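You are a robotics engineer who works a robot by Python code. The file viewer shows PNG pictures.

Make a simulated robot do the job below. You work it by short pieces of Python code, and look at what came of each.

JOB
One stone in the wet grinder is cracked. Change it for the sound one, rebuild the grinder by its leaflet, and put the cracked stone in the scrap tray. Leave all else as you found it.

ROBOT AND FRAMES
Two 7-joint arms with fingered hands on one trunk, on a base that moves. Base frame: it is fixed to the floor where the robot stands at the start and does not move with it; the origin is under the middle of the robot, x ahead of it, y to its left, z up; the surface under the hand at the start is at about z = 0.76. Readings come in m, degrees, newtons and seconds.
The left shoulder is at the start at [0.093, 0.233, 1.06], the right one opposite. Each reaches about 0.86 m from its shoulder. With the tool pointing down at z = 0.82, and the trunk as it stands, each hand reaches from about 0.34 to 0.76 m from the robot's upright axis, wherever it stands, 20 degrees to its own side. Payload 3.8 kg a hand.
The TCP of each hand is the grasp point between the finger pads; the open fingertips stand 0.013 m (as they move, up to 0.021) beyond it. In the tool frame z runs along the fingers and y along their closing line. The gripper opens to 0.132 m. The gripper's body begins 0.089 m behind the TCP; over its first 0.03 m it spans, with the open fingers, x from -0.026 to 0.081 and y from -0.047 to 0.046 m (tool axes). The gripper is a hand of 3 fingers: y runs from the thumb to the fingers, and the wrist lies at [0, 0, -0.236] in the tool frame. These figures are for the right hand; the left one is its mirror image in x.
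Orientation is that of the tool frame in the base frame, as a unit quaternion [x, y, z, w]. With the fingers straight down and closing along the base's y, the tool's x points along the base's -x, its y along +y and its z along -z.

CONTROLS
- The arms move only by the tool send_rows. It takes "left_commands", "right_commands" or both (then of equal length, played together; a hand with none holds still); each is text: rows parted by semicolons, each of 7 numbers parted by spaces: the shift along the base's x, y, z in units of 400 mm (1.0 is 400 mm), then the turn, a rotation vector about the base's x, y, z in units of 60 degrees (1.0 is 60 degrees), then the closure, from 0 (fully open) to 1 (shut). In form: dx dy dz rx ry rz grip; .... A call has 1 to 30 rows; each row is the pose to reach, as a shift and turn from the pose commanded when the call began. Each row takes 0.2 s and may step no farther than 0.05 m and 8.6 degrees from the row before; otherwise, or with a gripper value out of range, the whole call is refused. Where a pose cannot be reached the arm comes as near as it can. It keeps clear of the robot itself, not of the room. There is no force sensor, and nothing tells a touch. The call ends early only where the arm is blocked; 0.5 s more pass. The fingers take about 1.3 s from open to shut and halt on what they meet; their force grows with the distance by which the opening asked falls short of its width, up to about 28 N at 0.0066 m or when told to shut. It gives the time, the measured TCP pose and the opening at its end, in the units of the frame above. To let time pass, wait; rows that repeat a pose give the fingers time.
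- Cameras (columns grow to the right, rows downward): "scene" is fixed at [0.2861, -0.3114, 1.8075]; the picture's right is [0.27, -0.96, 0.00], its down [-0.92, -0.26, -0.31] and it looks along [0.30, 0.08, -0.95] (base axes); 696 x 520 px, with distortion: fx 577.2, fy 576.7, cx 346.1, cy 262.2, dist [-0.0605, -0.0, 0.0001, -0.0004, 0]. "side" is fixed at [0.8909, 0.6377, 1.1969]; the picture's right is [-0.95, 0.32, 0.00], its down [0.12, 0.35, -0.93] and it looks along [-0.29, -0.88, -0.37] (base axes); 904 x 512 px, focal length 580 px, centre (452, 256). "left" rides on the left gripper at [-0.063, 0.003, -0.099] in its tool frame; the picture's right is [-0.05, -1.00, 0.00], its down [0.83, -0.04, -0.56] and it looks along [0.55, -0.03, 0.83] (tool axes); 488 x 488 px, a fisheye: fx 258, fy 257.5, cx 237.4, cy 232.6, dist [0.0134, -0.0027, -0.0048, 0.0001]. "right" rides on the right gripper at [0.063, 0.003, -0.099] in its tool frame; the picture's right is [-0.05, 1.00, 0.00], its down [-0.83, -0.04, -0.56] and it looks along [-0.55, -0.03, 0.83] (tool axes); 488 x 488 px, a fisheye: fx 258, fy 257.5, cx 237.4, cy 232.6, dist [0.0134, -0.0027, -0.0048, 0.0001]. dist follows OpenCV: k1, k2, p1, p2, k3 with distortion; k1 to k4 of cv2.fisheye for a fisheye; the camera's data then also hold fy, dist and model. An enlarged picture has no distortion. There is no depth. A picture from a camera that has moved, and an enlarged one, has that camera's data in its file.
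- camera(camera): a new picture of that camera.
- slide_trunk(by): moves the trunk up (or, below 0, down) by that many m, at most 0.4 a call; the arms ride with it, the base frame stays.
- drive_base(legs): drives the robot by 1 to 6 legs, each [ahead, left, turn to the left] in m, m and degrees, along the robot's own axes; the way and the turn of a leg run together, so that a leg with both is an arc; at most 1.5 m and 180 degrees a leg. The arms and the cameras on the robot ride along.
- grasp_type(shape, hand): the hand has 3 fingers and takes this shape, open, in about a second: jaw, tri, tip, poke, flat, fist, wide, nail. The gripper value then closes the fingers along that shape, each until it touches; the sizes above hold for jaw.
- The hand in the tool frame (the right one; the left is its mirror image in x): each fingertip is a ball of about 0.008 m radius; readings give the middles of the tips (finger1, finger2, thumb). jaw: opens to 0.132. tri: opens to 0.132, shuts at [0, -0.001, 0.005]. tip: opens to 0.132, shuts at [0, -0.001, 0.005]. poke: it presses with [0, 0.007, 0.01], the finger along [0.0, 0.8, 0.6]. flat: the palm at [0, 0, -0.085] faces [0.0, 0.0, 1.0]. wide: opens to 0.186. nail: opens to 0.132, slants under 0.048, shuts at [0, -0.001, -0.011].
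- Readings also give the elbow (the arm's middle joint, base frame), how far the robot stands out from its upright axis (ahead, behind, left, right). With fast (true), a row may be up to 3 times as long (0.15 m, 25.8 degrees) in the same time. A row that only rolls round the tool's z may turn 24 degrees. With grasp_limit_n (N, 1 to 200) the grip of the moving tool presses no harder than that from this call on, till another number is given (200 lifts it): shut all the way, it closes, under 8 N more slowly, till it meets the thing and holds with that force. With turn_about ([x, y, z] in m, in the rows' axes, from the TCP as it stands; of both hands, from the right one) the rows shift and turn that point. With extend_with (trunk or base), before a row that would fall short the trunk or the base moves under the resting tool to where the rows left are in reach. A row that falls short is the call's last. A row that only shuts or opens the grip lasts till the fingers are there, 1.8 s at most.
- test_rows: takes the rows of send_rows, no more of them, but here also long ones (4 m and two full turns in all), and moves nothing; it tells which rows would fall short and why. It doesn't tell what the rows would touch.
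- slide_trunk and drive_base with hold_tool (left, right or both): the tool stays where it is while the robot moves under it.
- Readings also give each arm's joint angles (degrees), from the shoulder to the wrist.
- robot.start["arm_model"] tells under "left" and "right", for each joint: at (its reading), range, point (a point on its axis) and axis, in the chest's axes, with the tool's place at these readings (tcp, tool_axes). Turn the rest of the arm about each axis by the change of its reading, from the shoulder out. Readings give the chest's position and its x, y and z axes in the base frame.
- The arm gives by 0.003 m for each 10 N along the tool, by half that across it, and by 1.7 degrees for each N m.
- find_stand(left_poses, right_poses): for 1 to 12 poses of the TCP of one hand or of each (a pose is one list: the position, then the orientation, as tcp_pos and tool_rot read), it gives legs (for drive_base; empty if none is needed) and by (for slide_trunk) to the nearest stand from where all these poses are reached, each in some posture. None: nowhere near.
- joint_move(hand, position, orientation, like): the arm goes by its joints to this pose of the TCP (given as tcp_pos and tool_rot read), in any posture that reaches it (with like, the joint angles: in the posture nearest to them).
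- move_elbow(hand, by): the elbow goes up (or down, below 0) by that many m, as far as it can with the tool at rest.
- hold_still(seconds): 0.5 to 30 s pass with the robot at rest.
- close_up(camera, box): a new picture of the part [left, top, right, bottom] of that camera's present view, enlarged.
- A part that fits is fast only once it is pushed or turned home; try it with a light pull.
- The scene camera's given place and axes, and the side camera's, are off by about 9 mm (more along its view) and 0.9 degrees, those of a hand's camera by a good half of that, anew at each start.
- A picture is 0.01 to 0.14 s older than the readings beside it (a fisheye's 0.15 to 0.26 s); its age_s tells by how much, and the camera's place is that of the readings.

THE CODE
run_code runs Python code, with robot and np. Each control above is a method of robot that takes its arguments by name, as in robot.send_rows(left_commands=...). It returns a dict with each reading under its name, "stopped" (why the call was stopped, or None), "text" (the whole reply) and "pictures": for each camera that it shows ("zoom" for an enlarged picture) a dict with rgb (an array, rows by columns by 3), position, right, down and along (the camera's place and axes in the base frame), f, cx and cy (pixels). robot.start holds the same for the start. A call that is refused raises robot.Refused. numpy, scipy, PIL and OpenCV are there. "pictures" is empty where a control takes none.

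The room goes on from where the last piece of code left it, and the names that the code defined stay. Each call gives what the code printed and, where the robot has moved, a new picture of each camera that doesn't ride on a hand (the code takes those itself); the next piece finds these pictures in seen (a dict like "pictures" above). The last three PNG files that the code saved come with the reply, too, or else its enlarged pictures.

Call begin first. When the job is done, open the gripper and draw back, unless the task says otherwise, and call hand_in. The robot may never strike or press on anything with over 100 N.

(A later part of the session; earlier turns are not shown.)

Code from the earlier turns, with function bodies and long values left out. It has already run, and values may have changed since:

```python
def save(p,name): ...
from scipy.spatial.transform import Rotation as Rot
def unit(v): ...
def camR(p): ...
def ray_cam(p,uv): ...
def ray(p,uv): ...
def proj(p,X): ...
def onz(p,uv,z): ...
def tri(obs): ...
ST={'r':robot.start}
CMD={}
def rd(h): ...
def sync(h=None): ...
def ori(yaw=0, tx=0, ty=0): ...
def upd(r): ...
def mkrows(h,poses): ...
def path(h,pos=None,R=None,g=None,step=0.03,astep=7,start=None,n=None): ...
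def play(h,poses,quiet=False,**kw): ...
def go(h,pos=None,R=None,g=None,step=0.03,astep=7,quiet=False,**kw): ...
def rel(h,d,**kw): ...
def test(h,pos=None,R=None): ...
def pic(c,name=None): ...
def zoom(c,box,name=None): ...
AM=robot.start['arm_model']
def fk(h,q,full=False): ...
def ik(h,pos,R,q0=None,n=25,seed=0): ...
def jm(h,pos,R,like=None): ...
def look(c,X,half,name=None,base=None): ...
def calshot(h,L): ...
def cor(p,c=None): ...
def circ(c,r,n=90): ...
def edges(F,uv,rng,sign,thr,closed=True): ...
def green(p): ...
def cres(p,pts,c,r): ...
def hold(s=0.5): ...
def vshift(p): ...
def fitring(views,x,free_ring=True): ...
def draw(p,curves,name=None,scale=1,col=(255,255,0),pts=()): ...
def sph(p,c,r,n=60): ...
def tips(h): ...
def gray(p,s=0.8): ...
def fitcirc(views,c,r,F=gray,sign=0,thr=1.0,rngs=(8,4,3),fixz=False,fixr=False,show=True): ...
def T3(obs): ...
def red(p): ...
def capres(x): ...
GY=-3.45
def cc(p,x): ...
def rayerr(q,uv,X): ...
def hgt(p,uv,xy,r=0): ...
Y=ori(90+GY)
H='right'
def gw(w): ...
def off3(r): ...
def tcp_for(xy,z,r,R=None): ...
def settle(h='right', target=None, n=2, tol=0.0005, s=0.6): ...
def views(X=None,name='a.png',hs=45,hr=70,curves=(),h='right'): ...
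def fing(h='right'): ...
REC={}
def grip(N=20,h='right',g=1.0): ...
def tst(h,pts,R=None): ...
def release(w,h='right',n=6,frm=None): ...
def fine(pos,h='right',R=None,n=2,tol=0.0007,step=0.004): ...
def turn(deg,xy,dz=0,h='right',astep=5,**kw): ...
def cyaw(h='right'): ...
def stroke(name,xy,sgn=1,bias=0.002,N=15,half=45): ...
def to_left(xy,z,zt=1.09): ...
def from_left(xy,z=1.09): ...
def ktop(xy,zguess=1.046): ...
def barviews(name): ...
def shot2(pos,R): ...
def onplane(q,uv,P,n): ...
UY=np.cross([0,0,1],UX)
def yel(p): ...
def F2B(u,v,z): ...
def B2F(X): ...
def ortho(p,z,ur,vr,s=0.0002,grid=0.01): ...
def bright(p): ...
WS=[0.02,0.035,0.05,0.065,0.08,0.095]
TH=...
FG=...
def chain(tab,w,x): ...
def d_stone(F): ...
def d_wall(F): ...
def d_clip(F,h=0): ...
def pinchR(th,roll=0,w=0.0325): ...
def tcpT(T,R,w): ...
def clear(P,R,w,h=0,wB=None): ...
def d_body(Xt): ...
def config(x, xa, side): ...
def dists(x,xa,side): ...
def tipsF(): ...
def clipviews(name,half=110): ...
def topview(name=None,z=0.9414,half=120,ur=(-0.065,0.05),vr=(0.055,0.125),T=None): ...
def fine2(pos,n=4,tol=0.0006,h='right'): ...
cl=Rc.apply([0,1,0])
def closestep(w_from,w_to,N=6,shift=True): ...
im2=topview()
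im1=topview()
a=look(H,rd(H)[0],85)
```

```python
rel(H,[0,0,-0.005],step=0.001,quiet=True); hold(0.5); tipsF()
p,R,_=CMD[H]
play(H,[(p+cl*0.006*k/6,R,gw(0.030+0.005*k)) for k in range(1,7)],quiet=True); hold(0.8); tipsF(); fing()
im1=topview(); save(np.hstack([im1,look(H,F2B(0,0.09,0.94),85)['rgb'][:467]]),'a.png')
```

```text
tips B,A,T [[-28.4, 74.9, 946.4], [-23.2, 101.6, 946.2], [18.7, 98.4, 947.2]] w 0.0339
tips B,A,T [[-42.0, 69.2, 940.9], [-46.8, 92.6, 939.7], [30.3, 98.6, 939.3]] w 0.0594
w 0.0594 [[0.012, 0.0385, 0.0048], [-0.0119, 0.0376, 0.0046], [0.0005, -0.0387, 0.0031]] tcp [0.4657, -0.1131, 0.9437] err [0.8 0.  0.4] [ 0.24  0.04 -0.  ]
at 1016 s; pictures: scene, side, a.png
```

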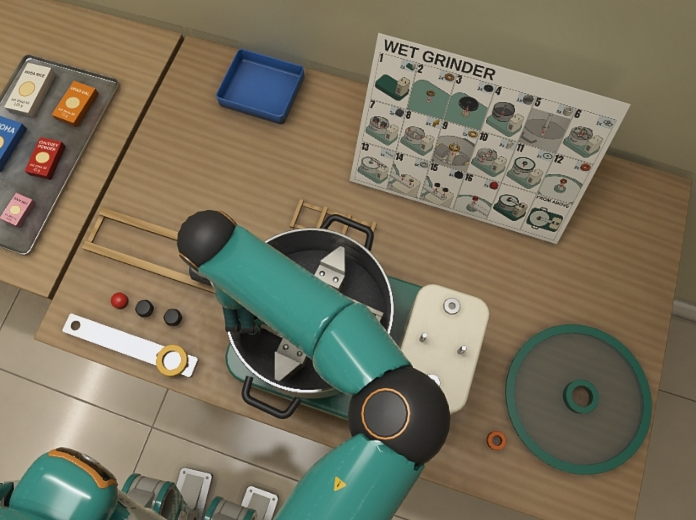

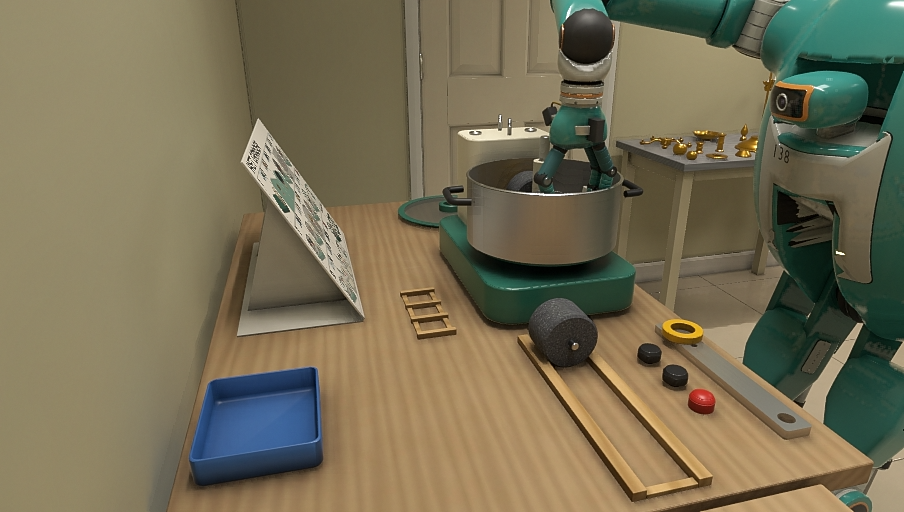

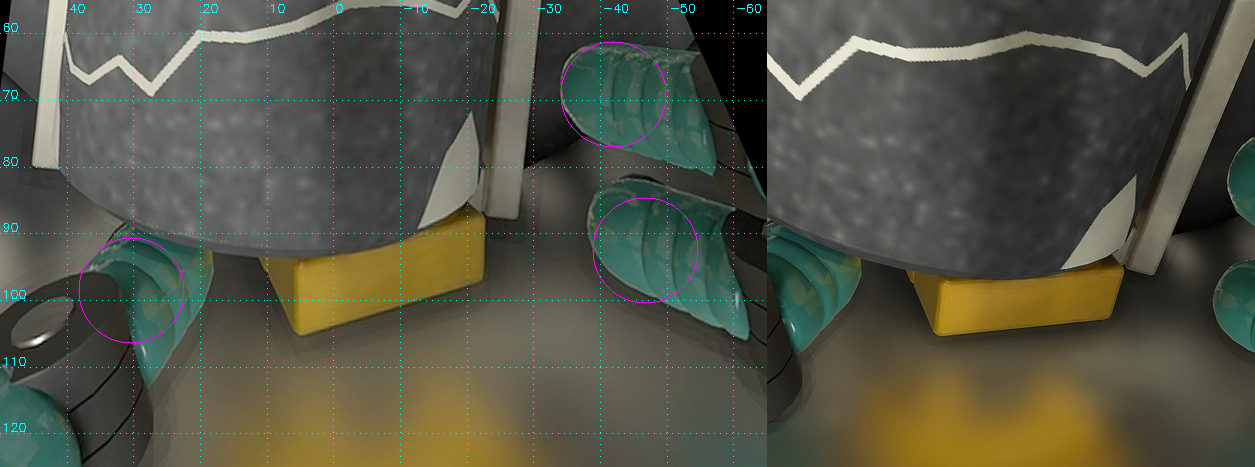

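```python
hold(0.5); tipsF()
X=F2B(-0.005,0.095,0.935)
a=pic('right','r0.png')
b=look('right',X,80,'r1.png',base=a)
s=look('side',X,60); c=look('scene',X,60)
save(np.hstack([s['rgb'][:512,:],c['rgb'][:512,:]]),'r2.png')
print(rd(H)[0], rd(H)[1].as_matrix().round(3))
print(B2F(a['position'])*1000)
```

```text
tips B,A,T [[-42.0, 69.2, 940.8], [-46.8, 92.6, 939.6], [30.3, 98.6, 939.2]] w 0.0594
[ 0.4657 -0.1131  0.9436] [[ 0.178 -0.984 -0.023]
 [-0.982 -0.176 -0.064]
 [ 0.059  0.034 -0.998]]
[   3.7771   35.3914 1042.9   ]
at 1016 s; pictures: scene, side, r0.png, r1.png, r2.png
```

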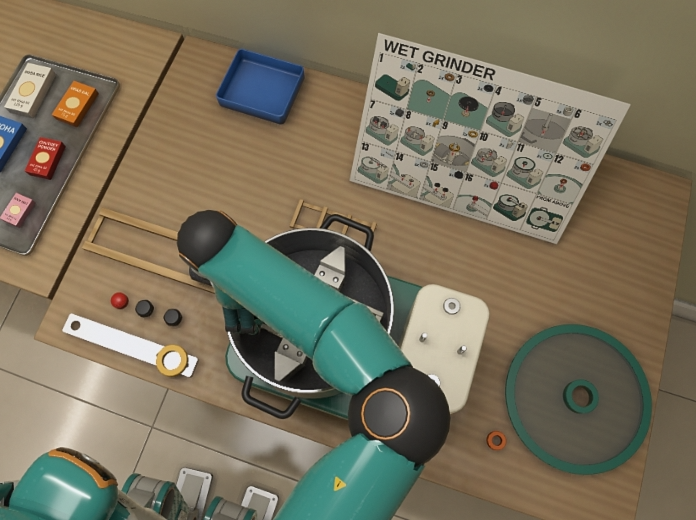

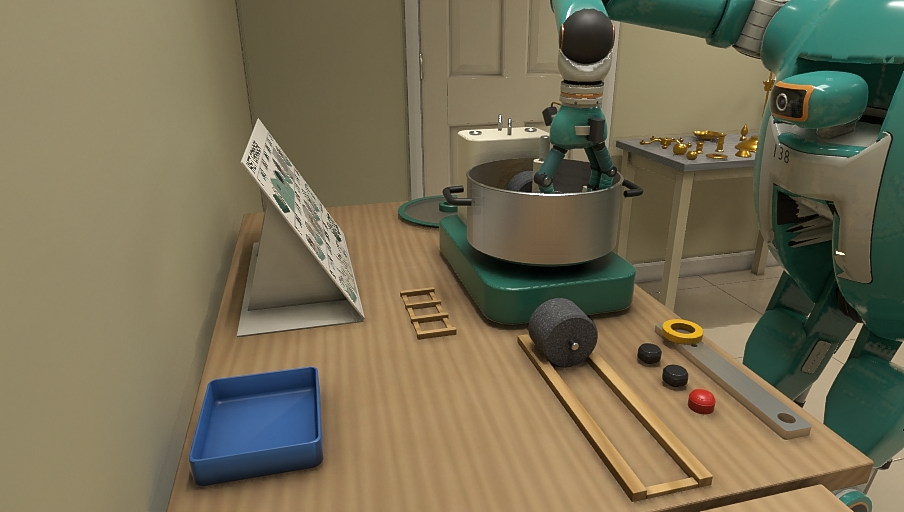

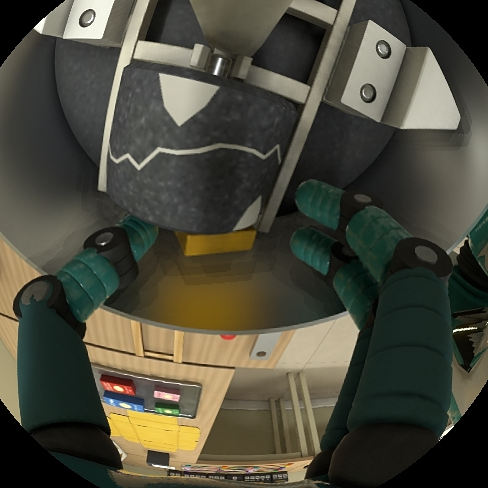

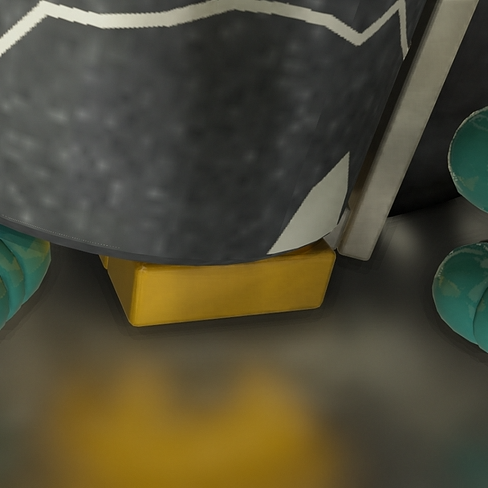

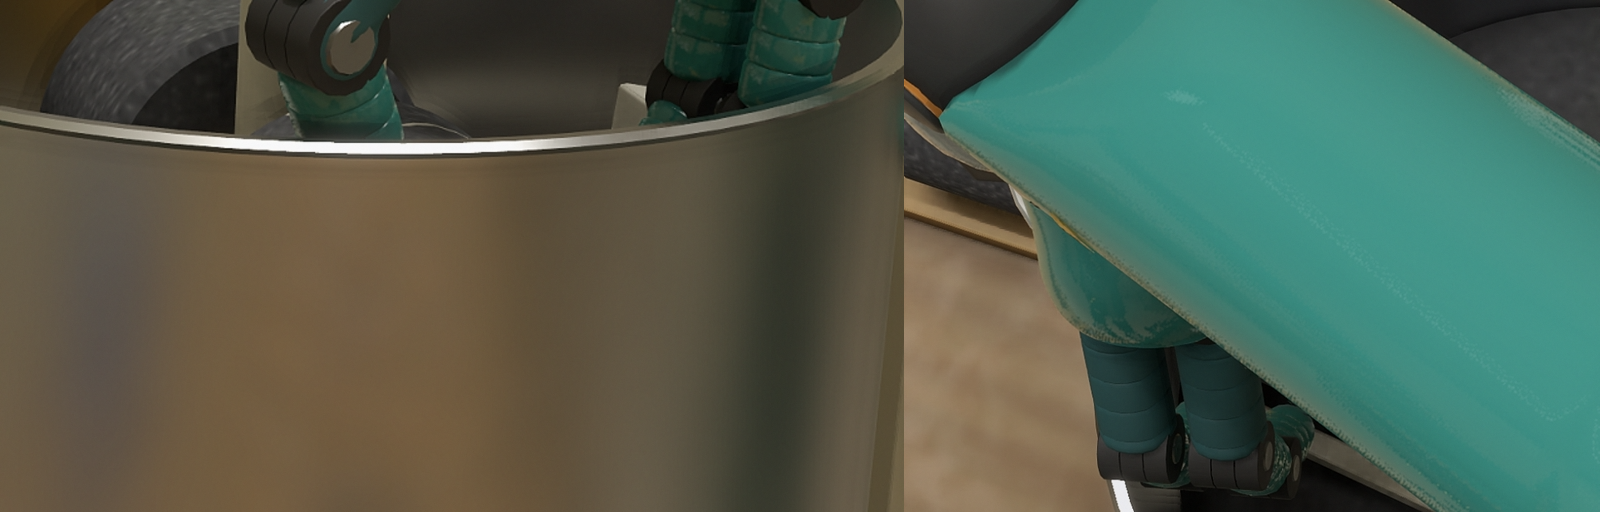

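```python
rel(H,[0,0,0.05],step=0.008); hold(0.5); tipsF()
rel(H,[0,0.03,0.02],step=0.015); hold(0.6)
a=pic('right','r0.png')
b=look('right',X,50,'r1.png',base=a); print(B2F(a['position'])*1000)
V1=b
```

```text
right t=1018.2 pos [ 0.4646 -0.1137  0.9941] err mm [-0.3 -0.6  0.8] deg [ 0.2  0.  -0. ] w 0.0595
tips B,A,T [[-42.9, 68.6, 991.5], [-47.7, 92.0, 990.3], [29.3, 98.0, 989.9]] w 0.0595
right t=1019.6 pos [ 0.464  -0.0824  1.0138] err mm [-0.9  0.7  0.5] deg [ 0.1  0.  -0. ] w 0.0595
[   2.5346   65.9721 1114.4   ]
at 1020 s; pictures: scene, side, r0.png, r1.png
```

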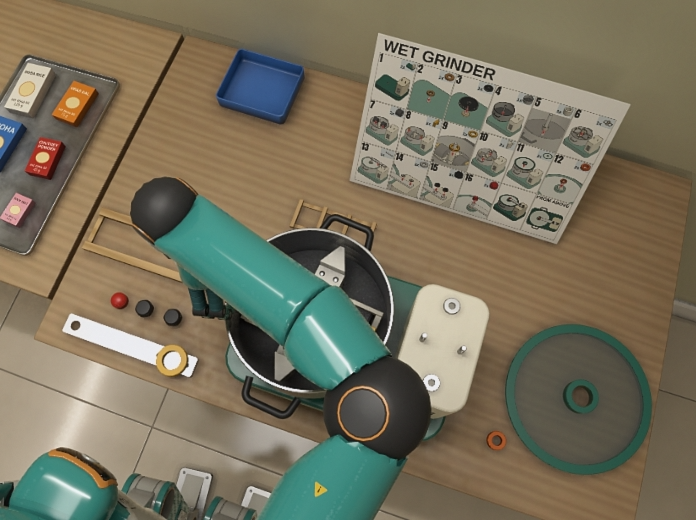

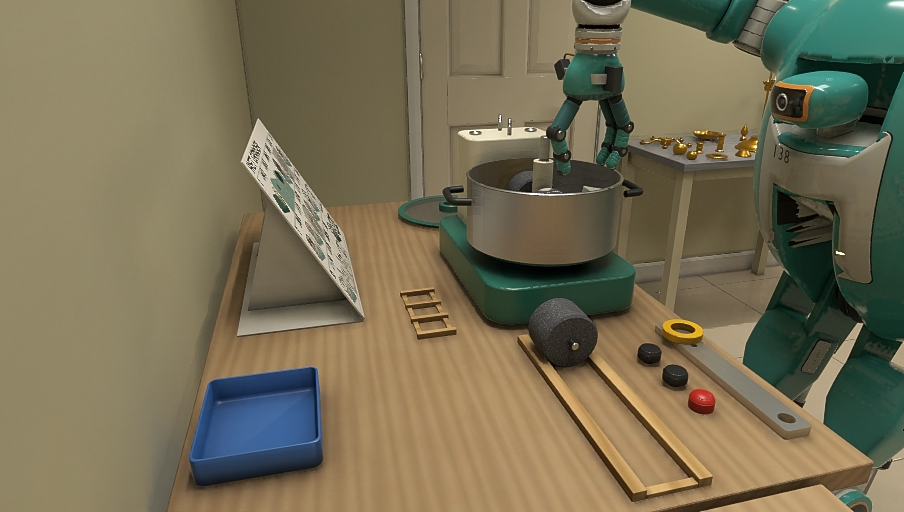

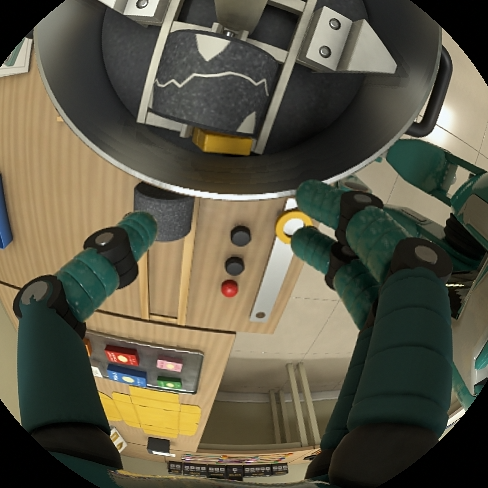

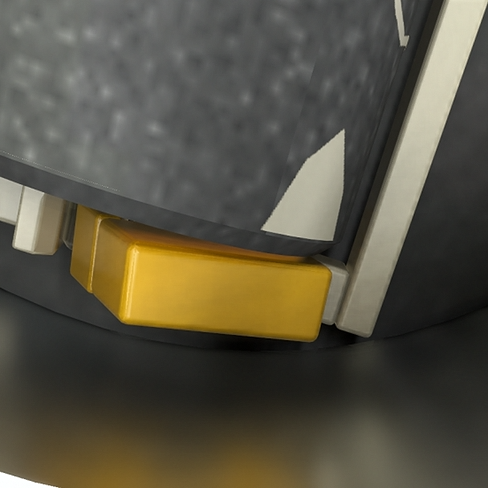

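```python
rel(H,[0,0.05,0.0],step=0.02); hold(0.6)
V2=look('right',X,42); print(B2F(V2['position'])*1000)
rel(H,[0.06,-0.02,0.0],step=0.02); hold(0.6)
V3=look('right',X,42); print(B2F(V3['position'])*1000)
rel(H,[-0.11,0.0,0.0],step=0.02); hold(0.6)
V4=look('right',X,42); print(B2F(V4['position'])*1000)
save(np.vstack([np.hstack([V1['rgb'],V2['rgb']]),np.hstack([V3['rgb'],V4['rgb']])]),'r1.png')
```

```text
right t=1021.3 pos [ 0.4652 -0.0344  1.0132] err mm [ 0.3 -1.3 -0.1] deg [ 0.1  0.  -0.2] w 0.0595
[  -0.8555  115.5579 1114.4   ]
right t=1023.0 pos [ 0.5242 -0.0535  1.0124] err mm [-0.7 -0.4 -0.9] deg [0.1 0.1 0.1] w 0.0595
[  60.5171   97.9192 1113.    ]
right t=1025.2 pos [ 0.4134 -0.0541  1.0137] err mm [-1.5 -1.   0.4] deg [ 0.2 -0.1  0. ] w 0.0595
[ -50.8229   91.9082 1116.2   ]
at 1026 s; pictures: scene, side, r1.png
```

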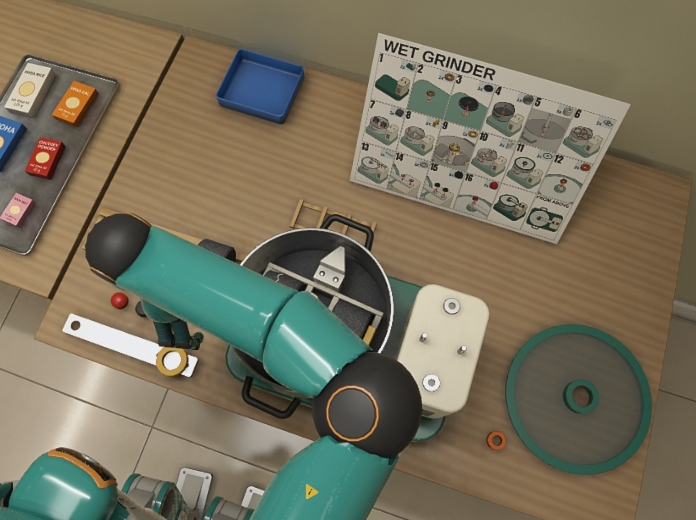

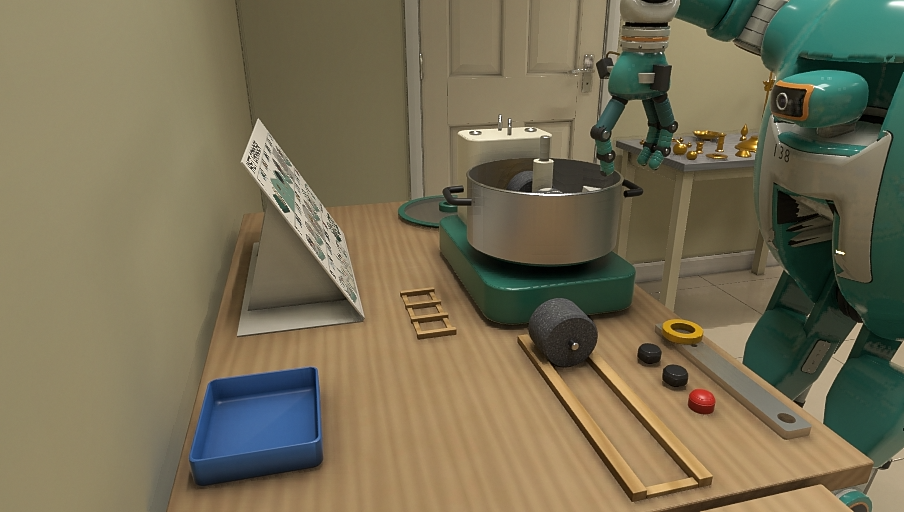

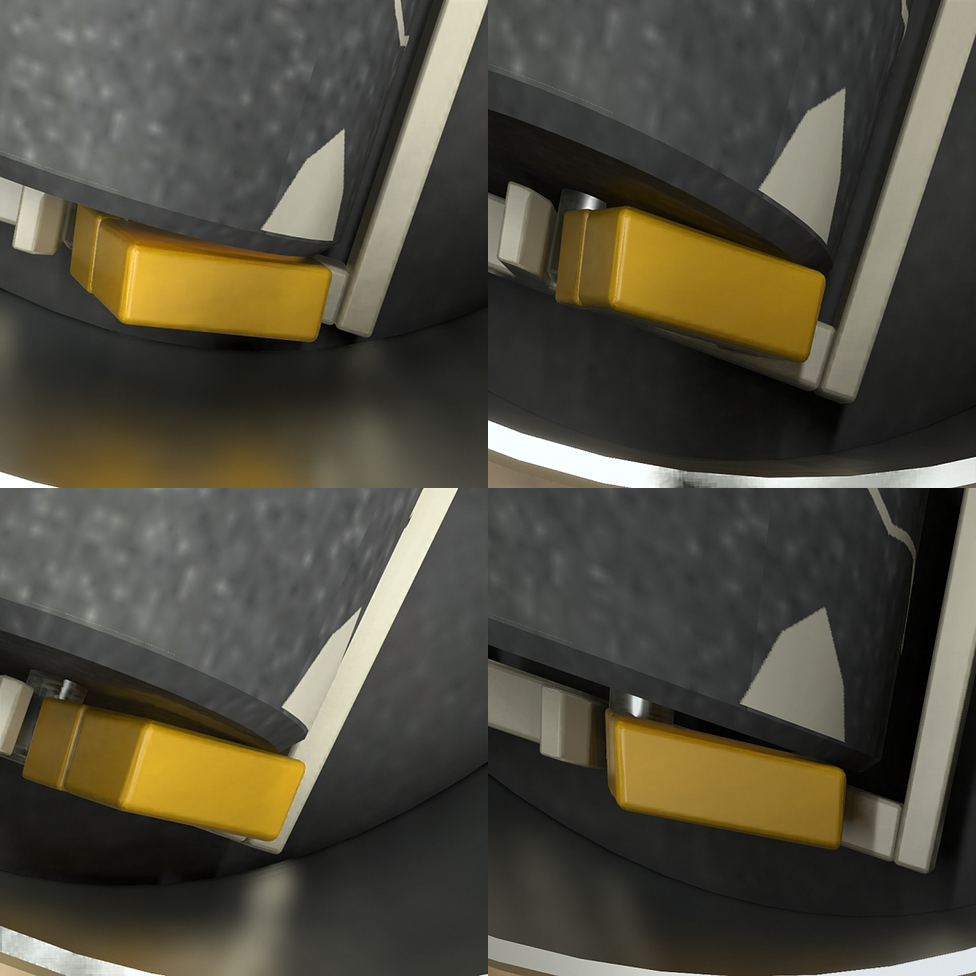

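```python
pts={'+in':[(132,243),(136,208),(147,238),(130,233)],
'+out':[(124,322),(125,308),(122,320),(132,321)],
'-in':[(331,267),(336,275),(304,274),(358,281)],
'-out':[(318,340),(320,361),(280,352),(352,361)],
'rail_o':[(370,336),(365,402),None,(443,384)],
'rail_i':[(336,327),(334,396),None,(408,377)],
'legbot_in':[(80,207),(77,213),(42,210),None],
'legbot_out':[(72,277),(69,300),(24,291),None],
'prong_out':[(14,248),(11,257),None,(52,263)],
}
PT={}
for k,v in pts.items():
    X_,res=T3([(V,uv) for V,uv in zip((V1,V2,V3,V4),v) if uv]); PT[k]=B2F(X_)
    print(k,(B2F(X_)*1000).round(1),(res*1000).round(1))
a=look('right',F2B(0,0.03,0.92),150,'r0.png')
save(ortho(a,0.905,(-0.08,0.08),(-0.03,0.125),0.0002),'r1.png')
```

```text
+in [  5.5  93.6 942. ] [0.5 0.8 0.6 0.5]
+out [  5.4 104.8 942.1] [0.3 0.8 1.  0.8]
-in [-25.1  93.1 928.1] [0.6 0.7 0.9 0.4]
-out [-25.3 104.6 929.5] [0.4 0.7 1.  0.7]
rail_o [-38.2 107.3 903.9] [0.6 0.5 0.1]
rail_i [-31.8 107.3 904. ] [0.8 1.  0.2]
legbot_in [ 16.   92.4 918.9] [1.1 0.7 1.1]
legbot_out [ 15.9 103.8 919.2] [0.7 0.7 0.7]
prong_out [ 24.5 100.6 924.7] [0.6 0.6 0.1]
at 1026 s; pictures: r0.png, r1.png
```

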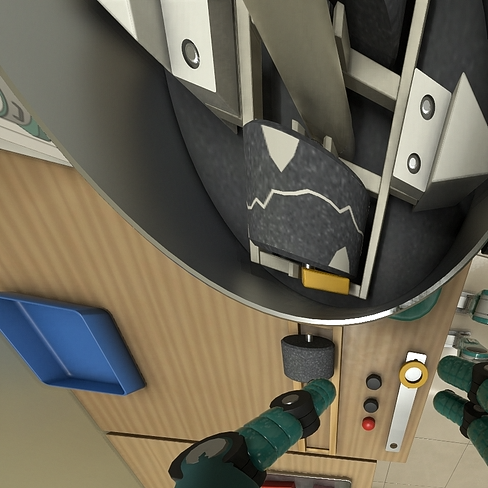

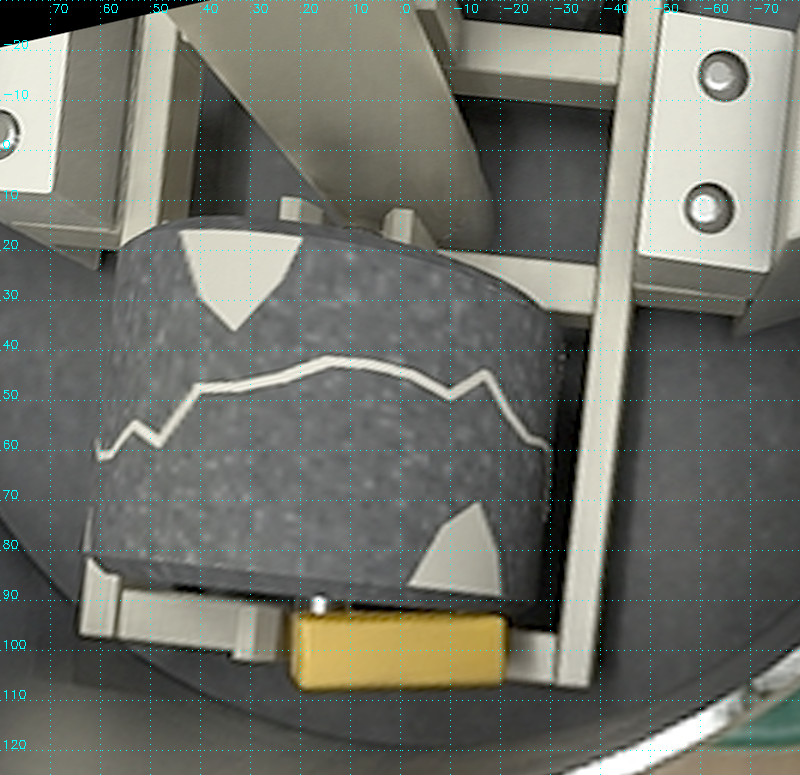

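```python
print(WS); print(TH); print(FG)
for sh in ('tri','tip','poke'):
    upd(robot.grasp_type(shape=sh,hand=H)); sync(H)
    print(sh,np.array(ST['r']['right_fingertips']).round(4).tolist())
    go(H,g=0.75,quiet=True); hold(0.5)
    print('   ',np.array(ST['r']['right_fingertips']).round(4).tolist(),ST['r']['right_gripper_width'])
    if sh=='poke':
        s=look('side',rd(H)[0]+[0,0,0.05],70,'r0.png')
upd(robot.grasp_type(shape='jaw',hand=H)); sync(H); go(H,g=gw(0.05))
```

```text
[0.02, 0.035, 0.05, 0.065, 0.08, 0.095]
[[-0.0187  0.0042 -0.0285 -0.013  -0.0477 -0.0407]
 [-0.0263  0.0042 -0.035  -0.0137 -0.052  -0.043 ]
 [-0.0339  0.0042 -0.0405 -0.0143 -0.056  -0.045 ]
 [-0.0414  0.0042 -0.0465 -0.0146 -0.0585 -0.0464]
 [-0.0488  0.0042 -0.052  -0.015  -0.0603 -0.048 ]
 [-0.056   0.0042 -0.058  -0.0152 -0.0615 -0.049 ]]
[[ 0.0179  0.0051  0.034  -0.0083  0.046  -0.04  ]
 [ 0.0254  0.0051  0.041  -0.0092  0.0504 -0.042 ]
 [ 0.0328  0.0051  0.0465 -0.0104  0.0537 -0.0434]
 [ 0.0402  0.0051  0.0525 -0.0116  0.0567 -0.045 ]
 [ 0.0477  0.0051  0.058  -0.0128  0.059  -0.047 ]
 [ 0.055   0.0051  0.0627 -0.014   0.0606 -0.048 ]]
tri [[0.0126, 0.0733, 0.0066], [-0.0125, 0.0728, 0.0053], [0.0004, -0.0748, 0.0055]]
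    [[0.0123, 0.0238, 0.0049], [-0.0114, 0.0241, 0.0045], [-0.0002, -0.0256, 0.0043]] 0.0321
tip [[0.0115, 0.0726, 0.0058], [-0.0112, 0.0735, 0.0054], [0.0007, -0.0731, 0.005]]
    [[0.0122, 0.0241, 0.0052], [-0.0113, 0.0244, 0.0052], [0.0005, -0.0256, 0.0041]] 0.0325
poke [[0.012, 0.0154, -0.0183], [-0.0117, 0.0158, -0.0185], [0.0002, 0.027, -0.0141]]
    [[0.0123, 0.016, -0.0198], [-0.0121, 0.0159, -0.0203], [0.0001, 0.0262, -0.0156]] 0.0
right t=1043.4 pos [ 0.4136 -0.0541  1.0136] err mm [0. 0. 0.] deg [ 0.  0. -0.] w 0.05
at 1043 s; pictures: scene, side, r0.png
```

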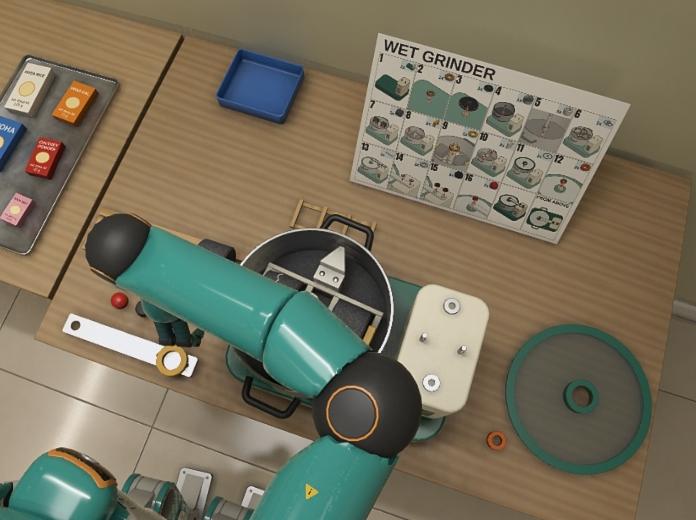

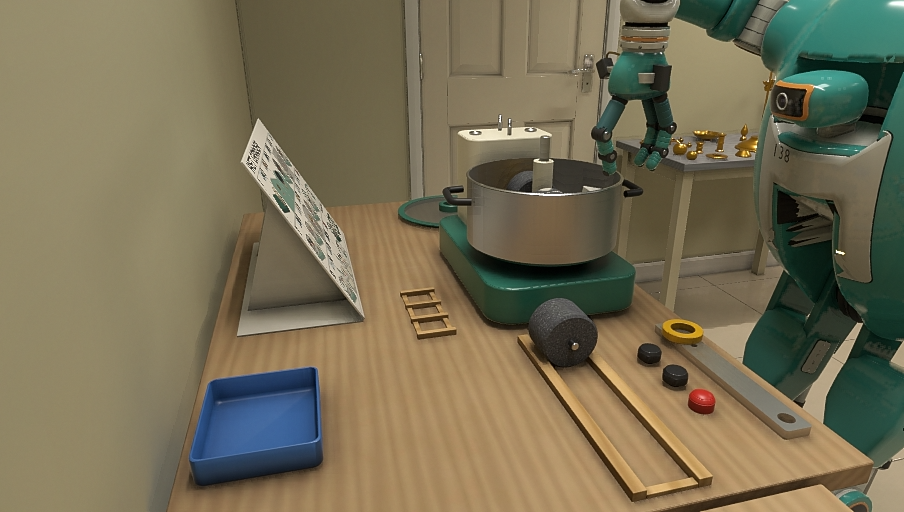

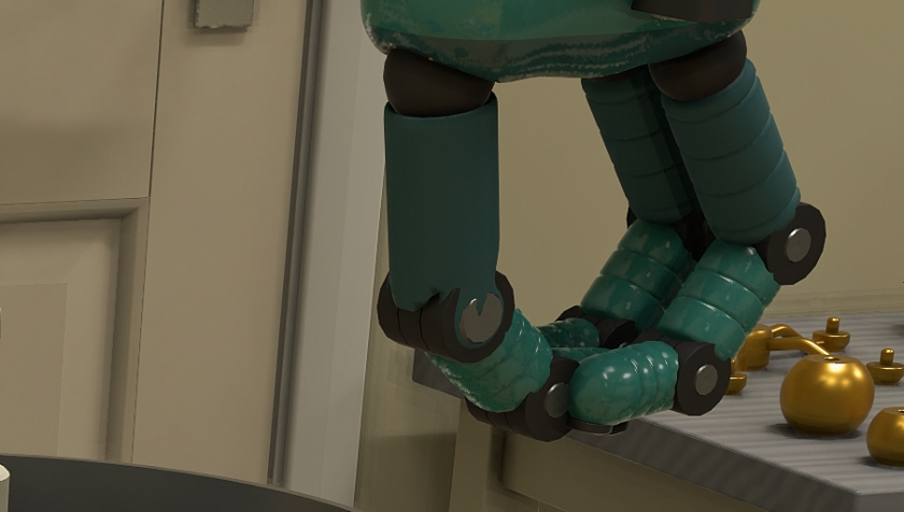

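```python
FY=-5.9
def toFr(F,fy=None): return Rot.from_euler('z',-(FY if fy is None else fy),degrees=True).apply(F)
tl=np.radians(24); cn=np.array([np.cos(tl),0,np.sin(tl)]); cu=np.array([-np.sin(tl),0,np.cos(tl)])
ctop=np.array([(5.45-25.2)/2,99.0,(942.05+928.8)/2])/1000
def d_clip2(F):
    q=F-(ctop-cu*0.0127); q=np.c_[q@cn,q[:,1],q@cu]
    q=np.abs(q)-[0.017,0.006,0.0127]; return np.linalg.norm(np.maximum(q,0),axis=1)+np.minimum(q.max(1),0)
def d_box(F,c,h):
    q=np.abs(F-c)-h; return np.linalg.norm(np.maximum(q,0),axis=1)+np.minimum(q.max(1),0)
def d_frame(F):
    G=toFr(F); G=np.c_[np.abs(G[:,0]-0.0009),G[:,1],G[:,2]]
    return np.min([d_box(G,[0.047,0,0.895],[0.003,0.103,0.010]),d_box(G,[0.009,0.097,0.91],[0.003,0.005,0.016]),d_box(G,[0,0.097,0.895],[0.05,0.005,0.010])],axis=0)
def clear2(P,R,w,wB=None):
    o=''
    for n,tab,x,r,ww in (('T',TH,0,0.0085,w),('A',FG,-0.012,0.008,w),('B',FG,0.012,0.008,wB or w)):
        F=B2F(P+R.apply(chain(tab,ww,x))); o+='\n    %s %s stone %.1f wall %.1f frame %.1f clip %.1f'%(n,(F[0]*1000).round(1),(d_stone(toFr(F)).min()-r)*1000,(d_wall(F).min()-r)*1000,(d_frame(F).min()-r)*1000,(d_clip2(F).min()-r)*1000)
    print('  w=%.3f'%w+o)
for roll,th,dT in ((-24,0,0.007),(-18,0,0.009),(-18,-6,0.009),(-12,0,0.011)):
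    R=pinchR(th,roll)
    T=ctop+cn*(0.017+0.0085)-cu*dT+[0,0.0005,0]
    P=tcpT(T,R,0.0325); A=B2F(P+R.apply(chain(FG,0.0325,-0.012)[0]))
    print('roll',roll,'th',th,'A depth',((ctop-A)@cu*1000).round(1),'P',P)
    clear2(P,R,0.0325); clear2(P,R,0.05)
```

```text
roll -24 th 0 A depth 7.0 P [ 0.4655 -0.1097  0.9338]
  w=0.033
    T [ 16.3  99.5 939.4] stone 2.8 wall 9.9 frame 4.9 clip -0.0
    A [-30.   99.5 918.8] stone -0.4 wall -4.3 frame 5.8 clip 0.1
    B [-24.8  76.2 921. ] stone -14.1 wall 17.0 frame 10.7 clip 9.0
  w=0.050
    T [ 24.2 101.6 942.8] stone 5.8 wall 7.9 frame 8.4 clip 8.6
    A [-37.7  97.4 915.5] stone 2.7 wall -5.6 frame 2.5 clip 8.5
    B [-32.5  74.1 917.7] stone -7.1 wall 15.3 frame 5.1 clip 13.8
roll -18 th 0 A depth 3.7 P [ 0.4658 -0.1098  0.9345]
  w=0.033
    T [ 17.1  99.5 937.6] stone 2.9 wall 8.7 frame 3.1 clip -0.0
    A [-31.1  99.5 921.9] stone 0.5 wall -1.8 frame 8.9 clip -0.1
    B [-25.6  76.2 923.6] stone -12.7 wall 19.8 frame 13.0 clip 9.0
  w=0.050
    T [ 25.3 101.6 940.1] stone 5.9 wall 6.6 frame 5.8 clip 8.5
    A [-39.1  97.4 919.5] stone 3.8 wall -3.5 frame 6.5 clip 8.2
    B [-33.7  74.1 921.1] stone -5.5 wall 17.6 frame 8.3 clip 13.6
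roll -18 th -6 A depth 3.7 P [ 0.466  -0.1102  0.9339]
  w=0.033
    T [ 17.1  99.5 937.6] stone 2.9 wall 11.6 frame 3.1 clip -0.0
    A [-31.1  99.5 921.9] stone 0.5 wall 2.4 frame 8.9 clip -0.1
    B [-24.9  76.3 921.3] stone -13.9 wall 24.0 frame 11.2 clip 8.9
  w=0.050
    T [ 25.3 101.6 940.3] stone 5.7 wall 9.3 frame 6.0 clip 8.6
    A [-39.   97.4 919.3] stone 3.7 wall 0.6 frame 6.3 clip 8.2
    B [-32.9  74.3 918.6] stone -6.6 wall 21.8 frame 5.9 clip 13.6
roll -12 th 0 A depth 0.5 P [ 0.4665 -0.1098  0.9352]
  w=0.033
    T [ 17.9  99.5 935.7] stone 3.0 wall 7.3 frame 1.2 clip 0.0
    A [-31.6  99.5 925.2] stone 1.4 wall 0.4 frame 12.2 clip -1.0
    B [-26.   76.2 926.3] stone -11.6 wall 22.3 frame 15.3 clip 8.9
  w=0.050
    T [ 26.4 101.6 937.4] stone 6.0 wall 5.0 frame 3.4 clip 8.4
    A [-39.9  97.4 923.6] stone 4.6 wall -1.2 frame 10.6 clip 7.3
    B [-34.3  74.1 924.7] stone -4.3 wall 20.3 frame 11.8 clip 13.2
at 1043 s; pictures: none, as the robot has not moved
```

```python
go(H,[0.42,-0.04,1.03],Y,g=0.0,grasp_limit_n=28); hold(1.0)
P,R=rd(H)
s=look('side',P+[0,0,0.04],85)
g=[P+R.apply([0,y,z]) for y in np.arange(-0.09,0.091,0.01) for z in np.arange(-0.10,0.021,0.002)]+[P+R.apply([0,y,z]) for y in np.arange(-0.09,0.091,0.002) for z in np.arange(-0.10,0.021,0.01)]
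draw(s,[np.array(g)],'r0.png',scale=1.5,pts=[tips(H)[2],P])
SO=s
```

```text
right t=1044.6 pos [ 0.4195 -0.0395  1.0305] err mm [-0.5  0.5  0.5] deg [-0.4  0.1  0.1] w 0.1307
at 1046 s; pictures: scene, side, r0.png
```

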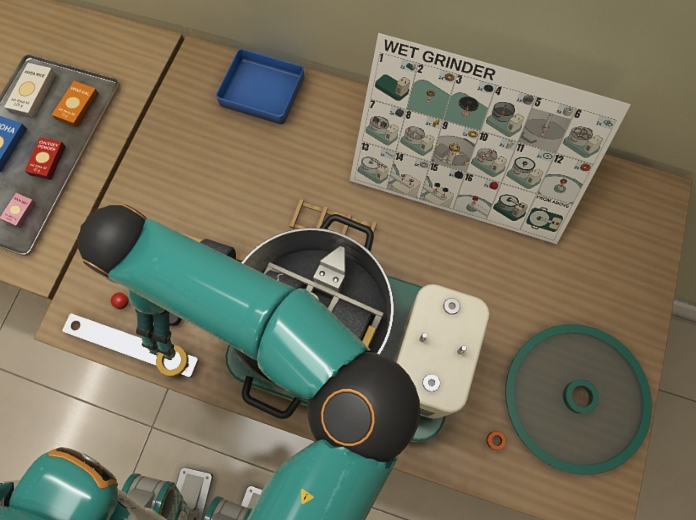

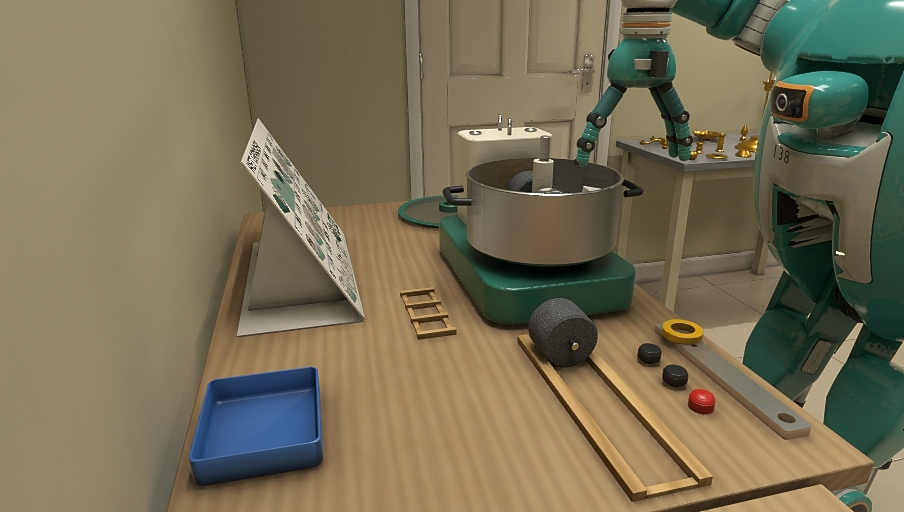

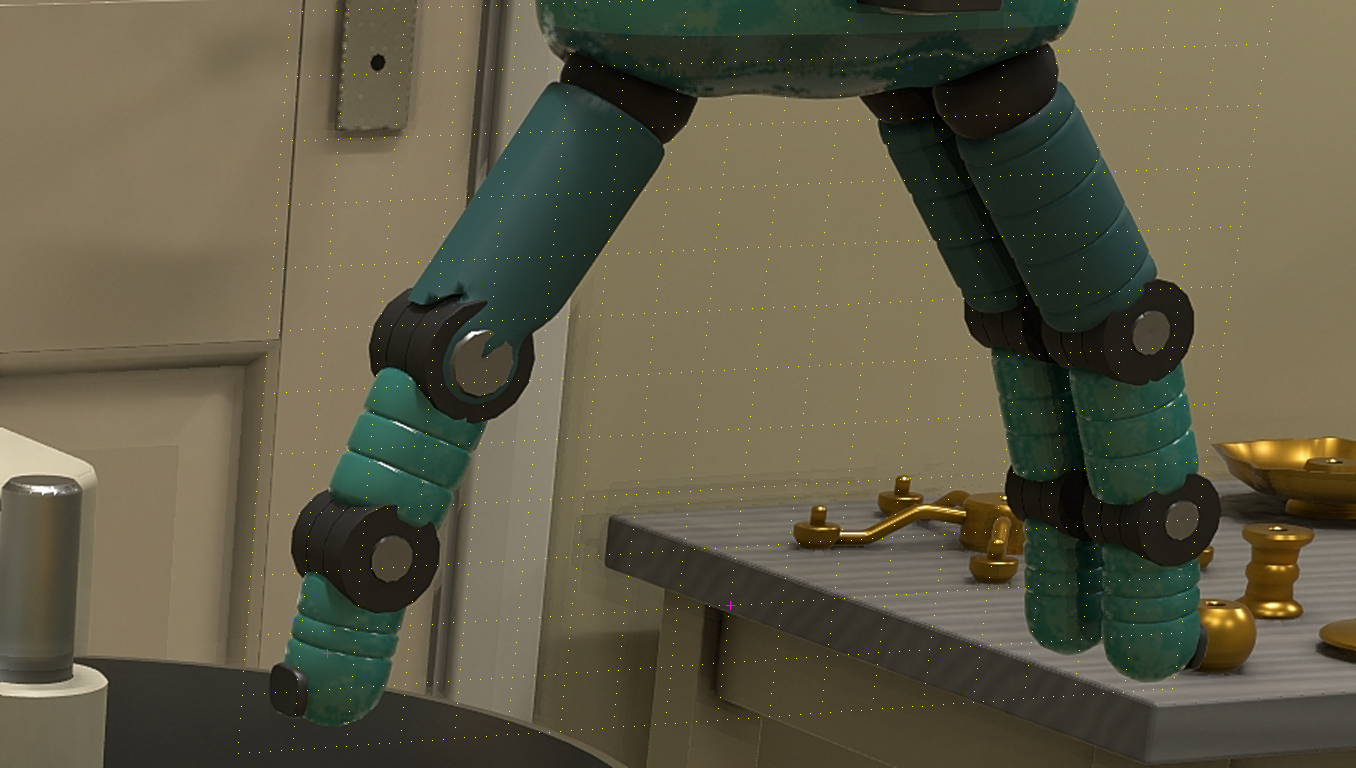

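```python
P,R=rd(H)
for uv,x in (((392,562),-0.010),((482,362),-0.011),((1181,520),-0.021),((1149,332),-0.021)):
    Xp=onplane(cor(SO),np.array(uv)/1.5,P+R.apply([x,0,0]),R.apply([1,0,0])); print((R.inv().apply(Xp-P)*1000).round(1))
print(AM['left']['range'])
def rotv(a): return Rot.from_rotvec(-UY*np.radians(a))   # +a lifts the +u end
def thumb_chain(w):
    if w<=0.096: return chain(TH,w,0)
    J=np.array([[0,-0.075,0.0043],[0,-0.070,-0.0145],[0,-0.058,-0.047],[0,-0.028,-0.092]])
    return np.vstack([np.linspace(J[i],J[i+1],12) for i in range(3)])
RAD=np.r_[np.linspace(0.0085,0.0095,12),np.full(12,0.011),np.full(12,0.0125)]
def thumb_clear(P,R,w):
    F=B2F(P+R.apply(thumb_chain(w)))
    return 'tip %s stone %.1f wall %.1f frame %.1f clip %.1f'%((F[0]*1000).round(1),((d_stone(toFr(F))-RAD).min())*1000,((d_wall(F)-RAD).min())*1000,((d_frame(F)-RAD).min())*1000,((d_clip2(F)-RAD).min())*1000)
WL=0.095
RL=rotv(18)*ori(GY); RR=rotv(8)*ori(262)
TL=ctop-cn*0.0255-cu*0.005+[0,0.0015,0]; TR=ctop+cn*0.0255-cu*0.0085+[0,0.0005,0]
def PL(T,R=None): return F2B(*T)-(R or RL).apply(thumb_chain(WL)[0])
def PR(T,R=None): return F2B(*T)-(R or RR).apply(thumb_chain(0.13)[0])
print(RL.as_matrix().round(2)); print(RR.as_matrix().round(2))
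for d in (0,0.005):
    print('L',thumb_clear(PL(TL-cn*d),RL,WL)); print('R',thumb_clear(PR(TR+cn*d),RR,0.13))
print(PL(TL),PR(TR))
for o in ik('left',PL(TL),RL,q0=np.array(ST['r']['left_joint angles'])): print('L',round(o[0],1),o[1].round(0),o[2].round(3))
for o in ik('right',PR(TR),RR,q0=np.array(ST['r']['right_joint angles'])): print('R',round(o[0],1),o[1].round(0),o[2].round(3))
```

```text
[-10.  -69.5 -13. ]
[-11.  -56.9 -45.1]
[-21.   71.3 -14.5]
[-21.   59.9 -46.4]
[[-66.0, 170.0], [-23.0, 147.0], [-147.0, 147.0], [2.0, 144.0], [-164.0, 164.0], [-115.0, 115.0], [-172.0, 172.0]]
[[-0.95  0.06  0.31]
 [ 0.06  1.   -0.02]
 [-0.31  0.   -0.95]]
[[ 0.14  0.98  0.14]
 [ 0.99 -0.14 -0.01]
 [ 0.01  0.14 -0.99]]
L tip [-31.1 100.5 920.5] stone 0.7 wall 3.0 frame 7.0 clip -0.8
R tip [ 16.9  99.5 938. ] stone 1.3 wall 10.5 frame 3.5 clip -0.0
L tip [-35.7 100.5 918.5] stone 3.4 wall 0.1 frame 5.0 clip 4.1
R tip [ 21.4  99.5 940.1] stone 2.6 wall 9.5 frame 5.6 clip 5.0
[ 0.4446 -0.0454  0.9245] [ 0.5634 -0.1157  0.9527]
L 42.7 [ 116.   28. -102.  101.  -96.   62.    7.] [0.345 0.224 1.285]
L 0.7 [  78.   21.  -59.  101.   54. -103.  171.] [0.339 0.249 1.082]
R 47.1 [ 108.   45. -100.   81.  -78.   68. -117.] [ 0.336 -0.326  1.269]
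R 43.4 [105.  45. -94.  81.  98. -72.  64.] [ 0.337 -0.332  1.253]
R 26.4 [  88.   42.  -67.   81. -100.   89. -116.] [ 0.339 -0.343  1.175]
R 21.5 [ 84.  40. -59.  80.  74. -94.  63.] [ 0.338 -0.34   1.151]
R 0.0 [  76.  -23.   43.   80.  -45. -114.   -6.] [ 0.27  -0.066  1.047]
R 0.0 [129. -23. 137.  80.  81.  70. 160.] [ 0.258 -0.006  1.247]
at 1046 s; pictures: none, as the robot has not moved
```

```python
go(H,[0.48,-0.12,1.09],Y,quiet=True)
go(H,[0.53,-0.16,1.09],ori(175),quiet=True,astep=8)
go(H,F2B(0.085,0.03,1.075),ori(262),astep=8)
print(ST['r']['right_joint angles'])
sync('left'); CMD['left'][2]=0.0
hov=PL(TL+[-0.012,0,0.085])
rows=path('left',[0.42,0.15,1.08],ori(GY),gw(WL),step=0.04); rows+=path('left',hov,RL,gw(WL),step=0.03,start=rows[-1])
print(robot.test_rows(left_commands=mkrows('left',rows))['text'][:300])
```

```text
right t=1052.3 pos [ 0.5541 -0.179   1.0748] err mm [-0.2 -0.2 -0.2] deg [ 0.3 -0.   0.1] w 0.1307
[104.8, 51.6, -74.6, 72.2, -78.3, 97.1, -128.2]
every row is in reach
left fingertips at the last pose, as now bent (base frame): [[0.449, 0.028, 1.009], [0.426, 0.029, 1.001], [0.428, -0.12, 1.005]]
at 1052 s; pictures: scene, side
```

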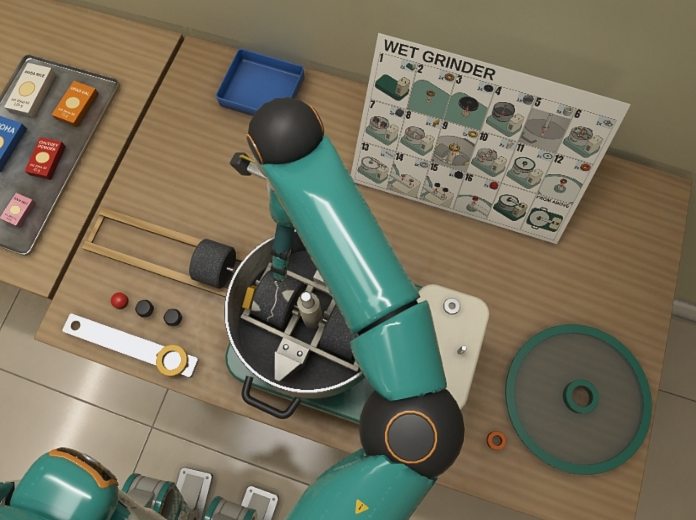

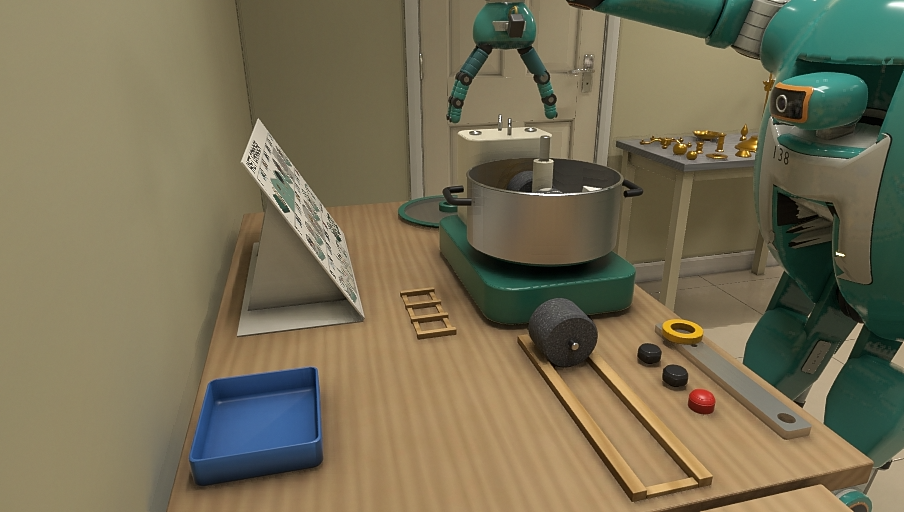

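```python
play('left',rows,grasp_limit_n=28); hold(0.8)
print(ST['r']['left_joint angles'],ST['r']['left_elbow'])
def tT(h): return B2F(tips(h)[2])
print('L thumb',(tT('left')*1000).round(1))
a=look('right',F2B(-0.02,0.1,0.96),70); b=pic('left'); s=look('side',tips('left')[2],45)
save(np.hstack([draw(a,[],pts=[tips('left')[2]]),draw(b,[],pts=list(tips('left')))]),'r0.png'); draw(s,[],'r1.png',pts=list(tips('left')))
```

```text
left t=1055.9 pos [ 0.4318 -0.0454  1.0094] err mm [-0.9 -0.7 -0.1] deg [0.2 0.3 0.2] w 0.0933
[102.4, 30.6, -72.2, 104.0, -101.4, 90.8, 1.4] [0.3583, 0.2573, 1.2276]
L thumb [ -44.6   99.7 1005.8]
at 1057 s; pictures: scene, side, r0.png, r1.png
```

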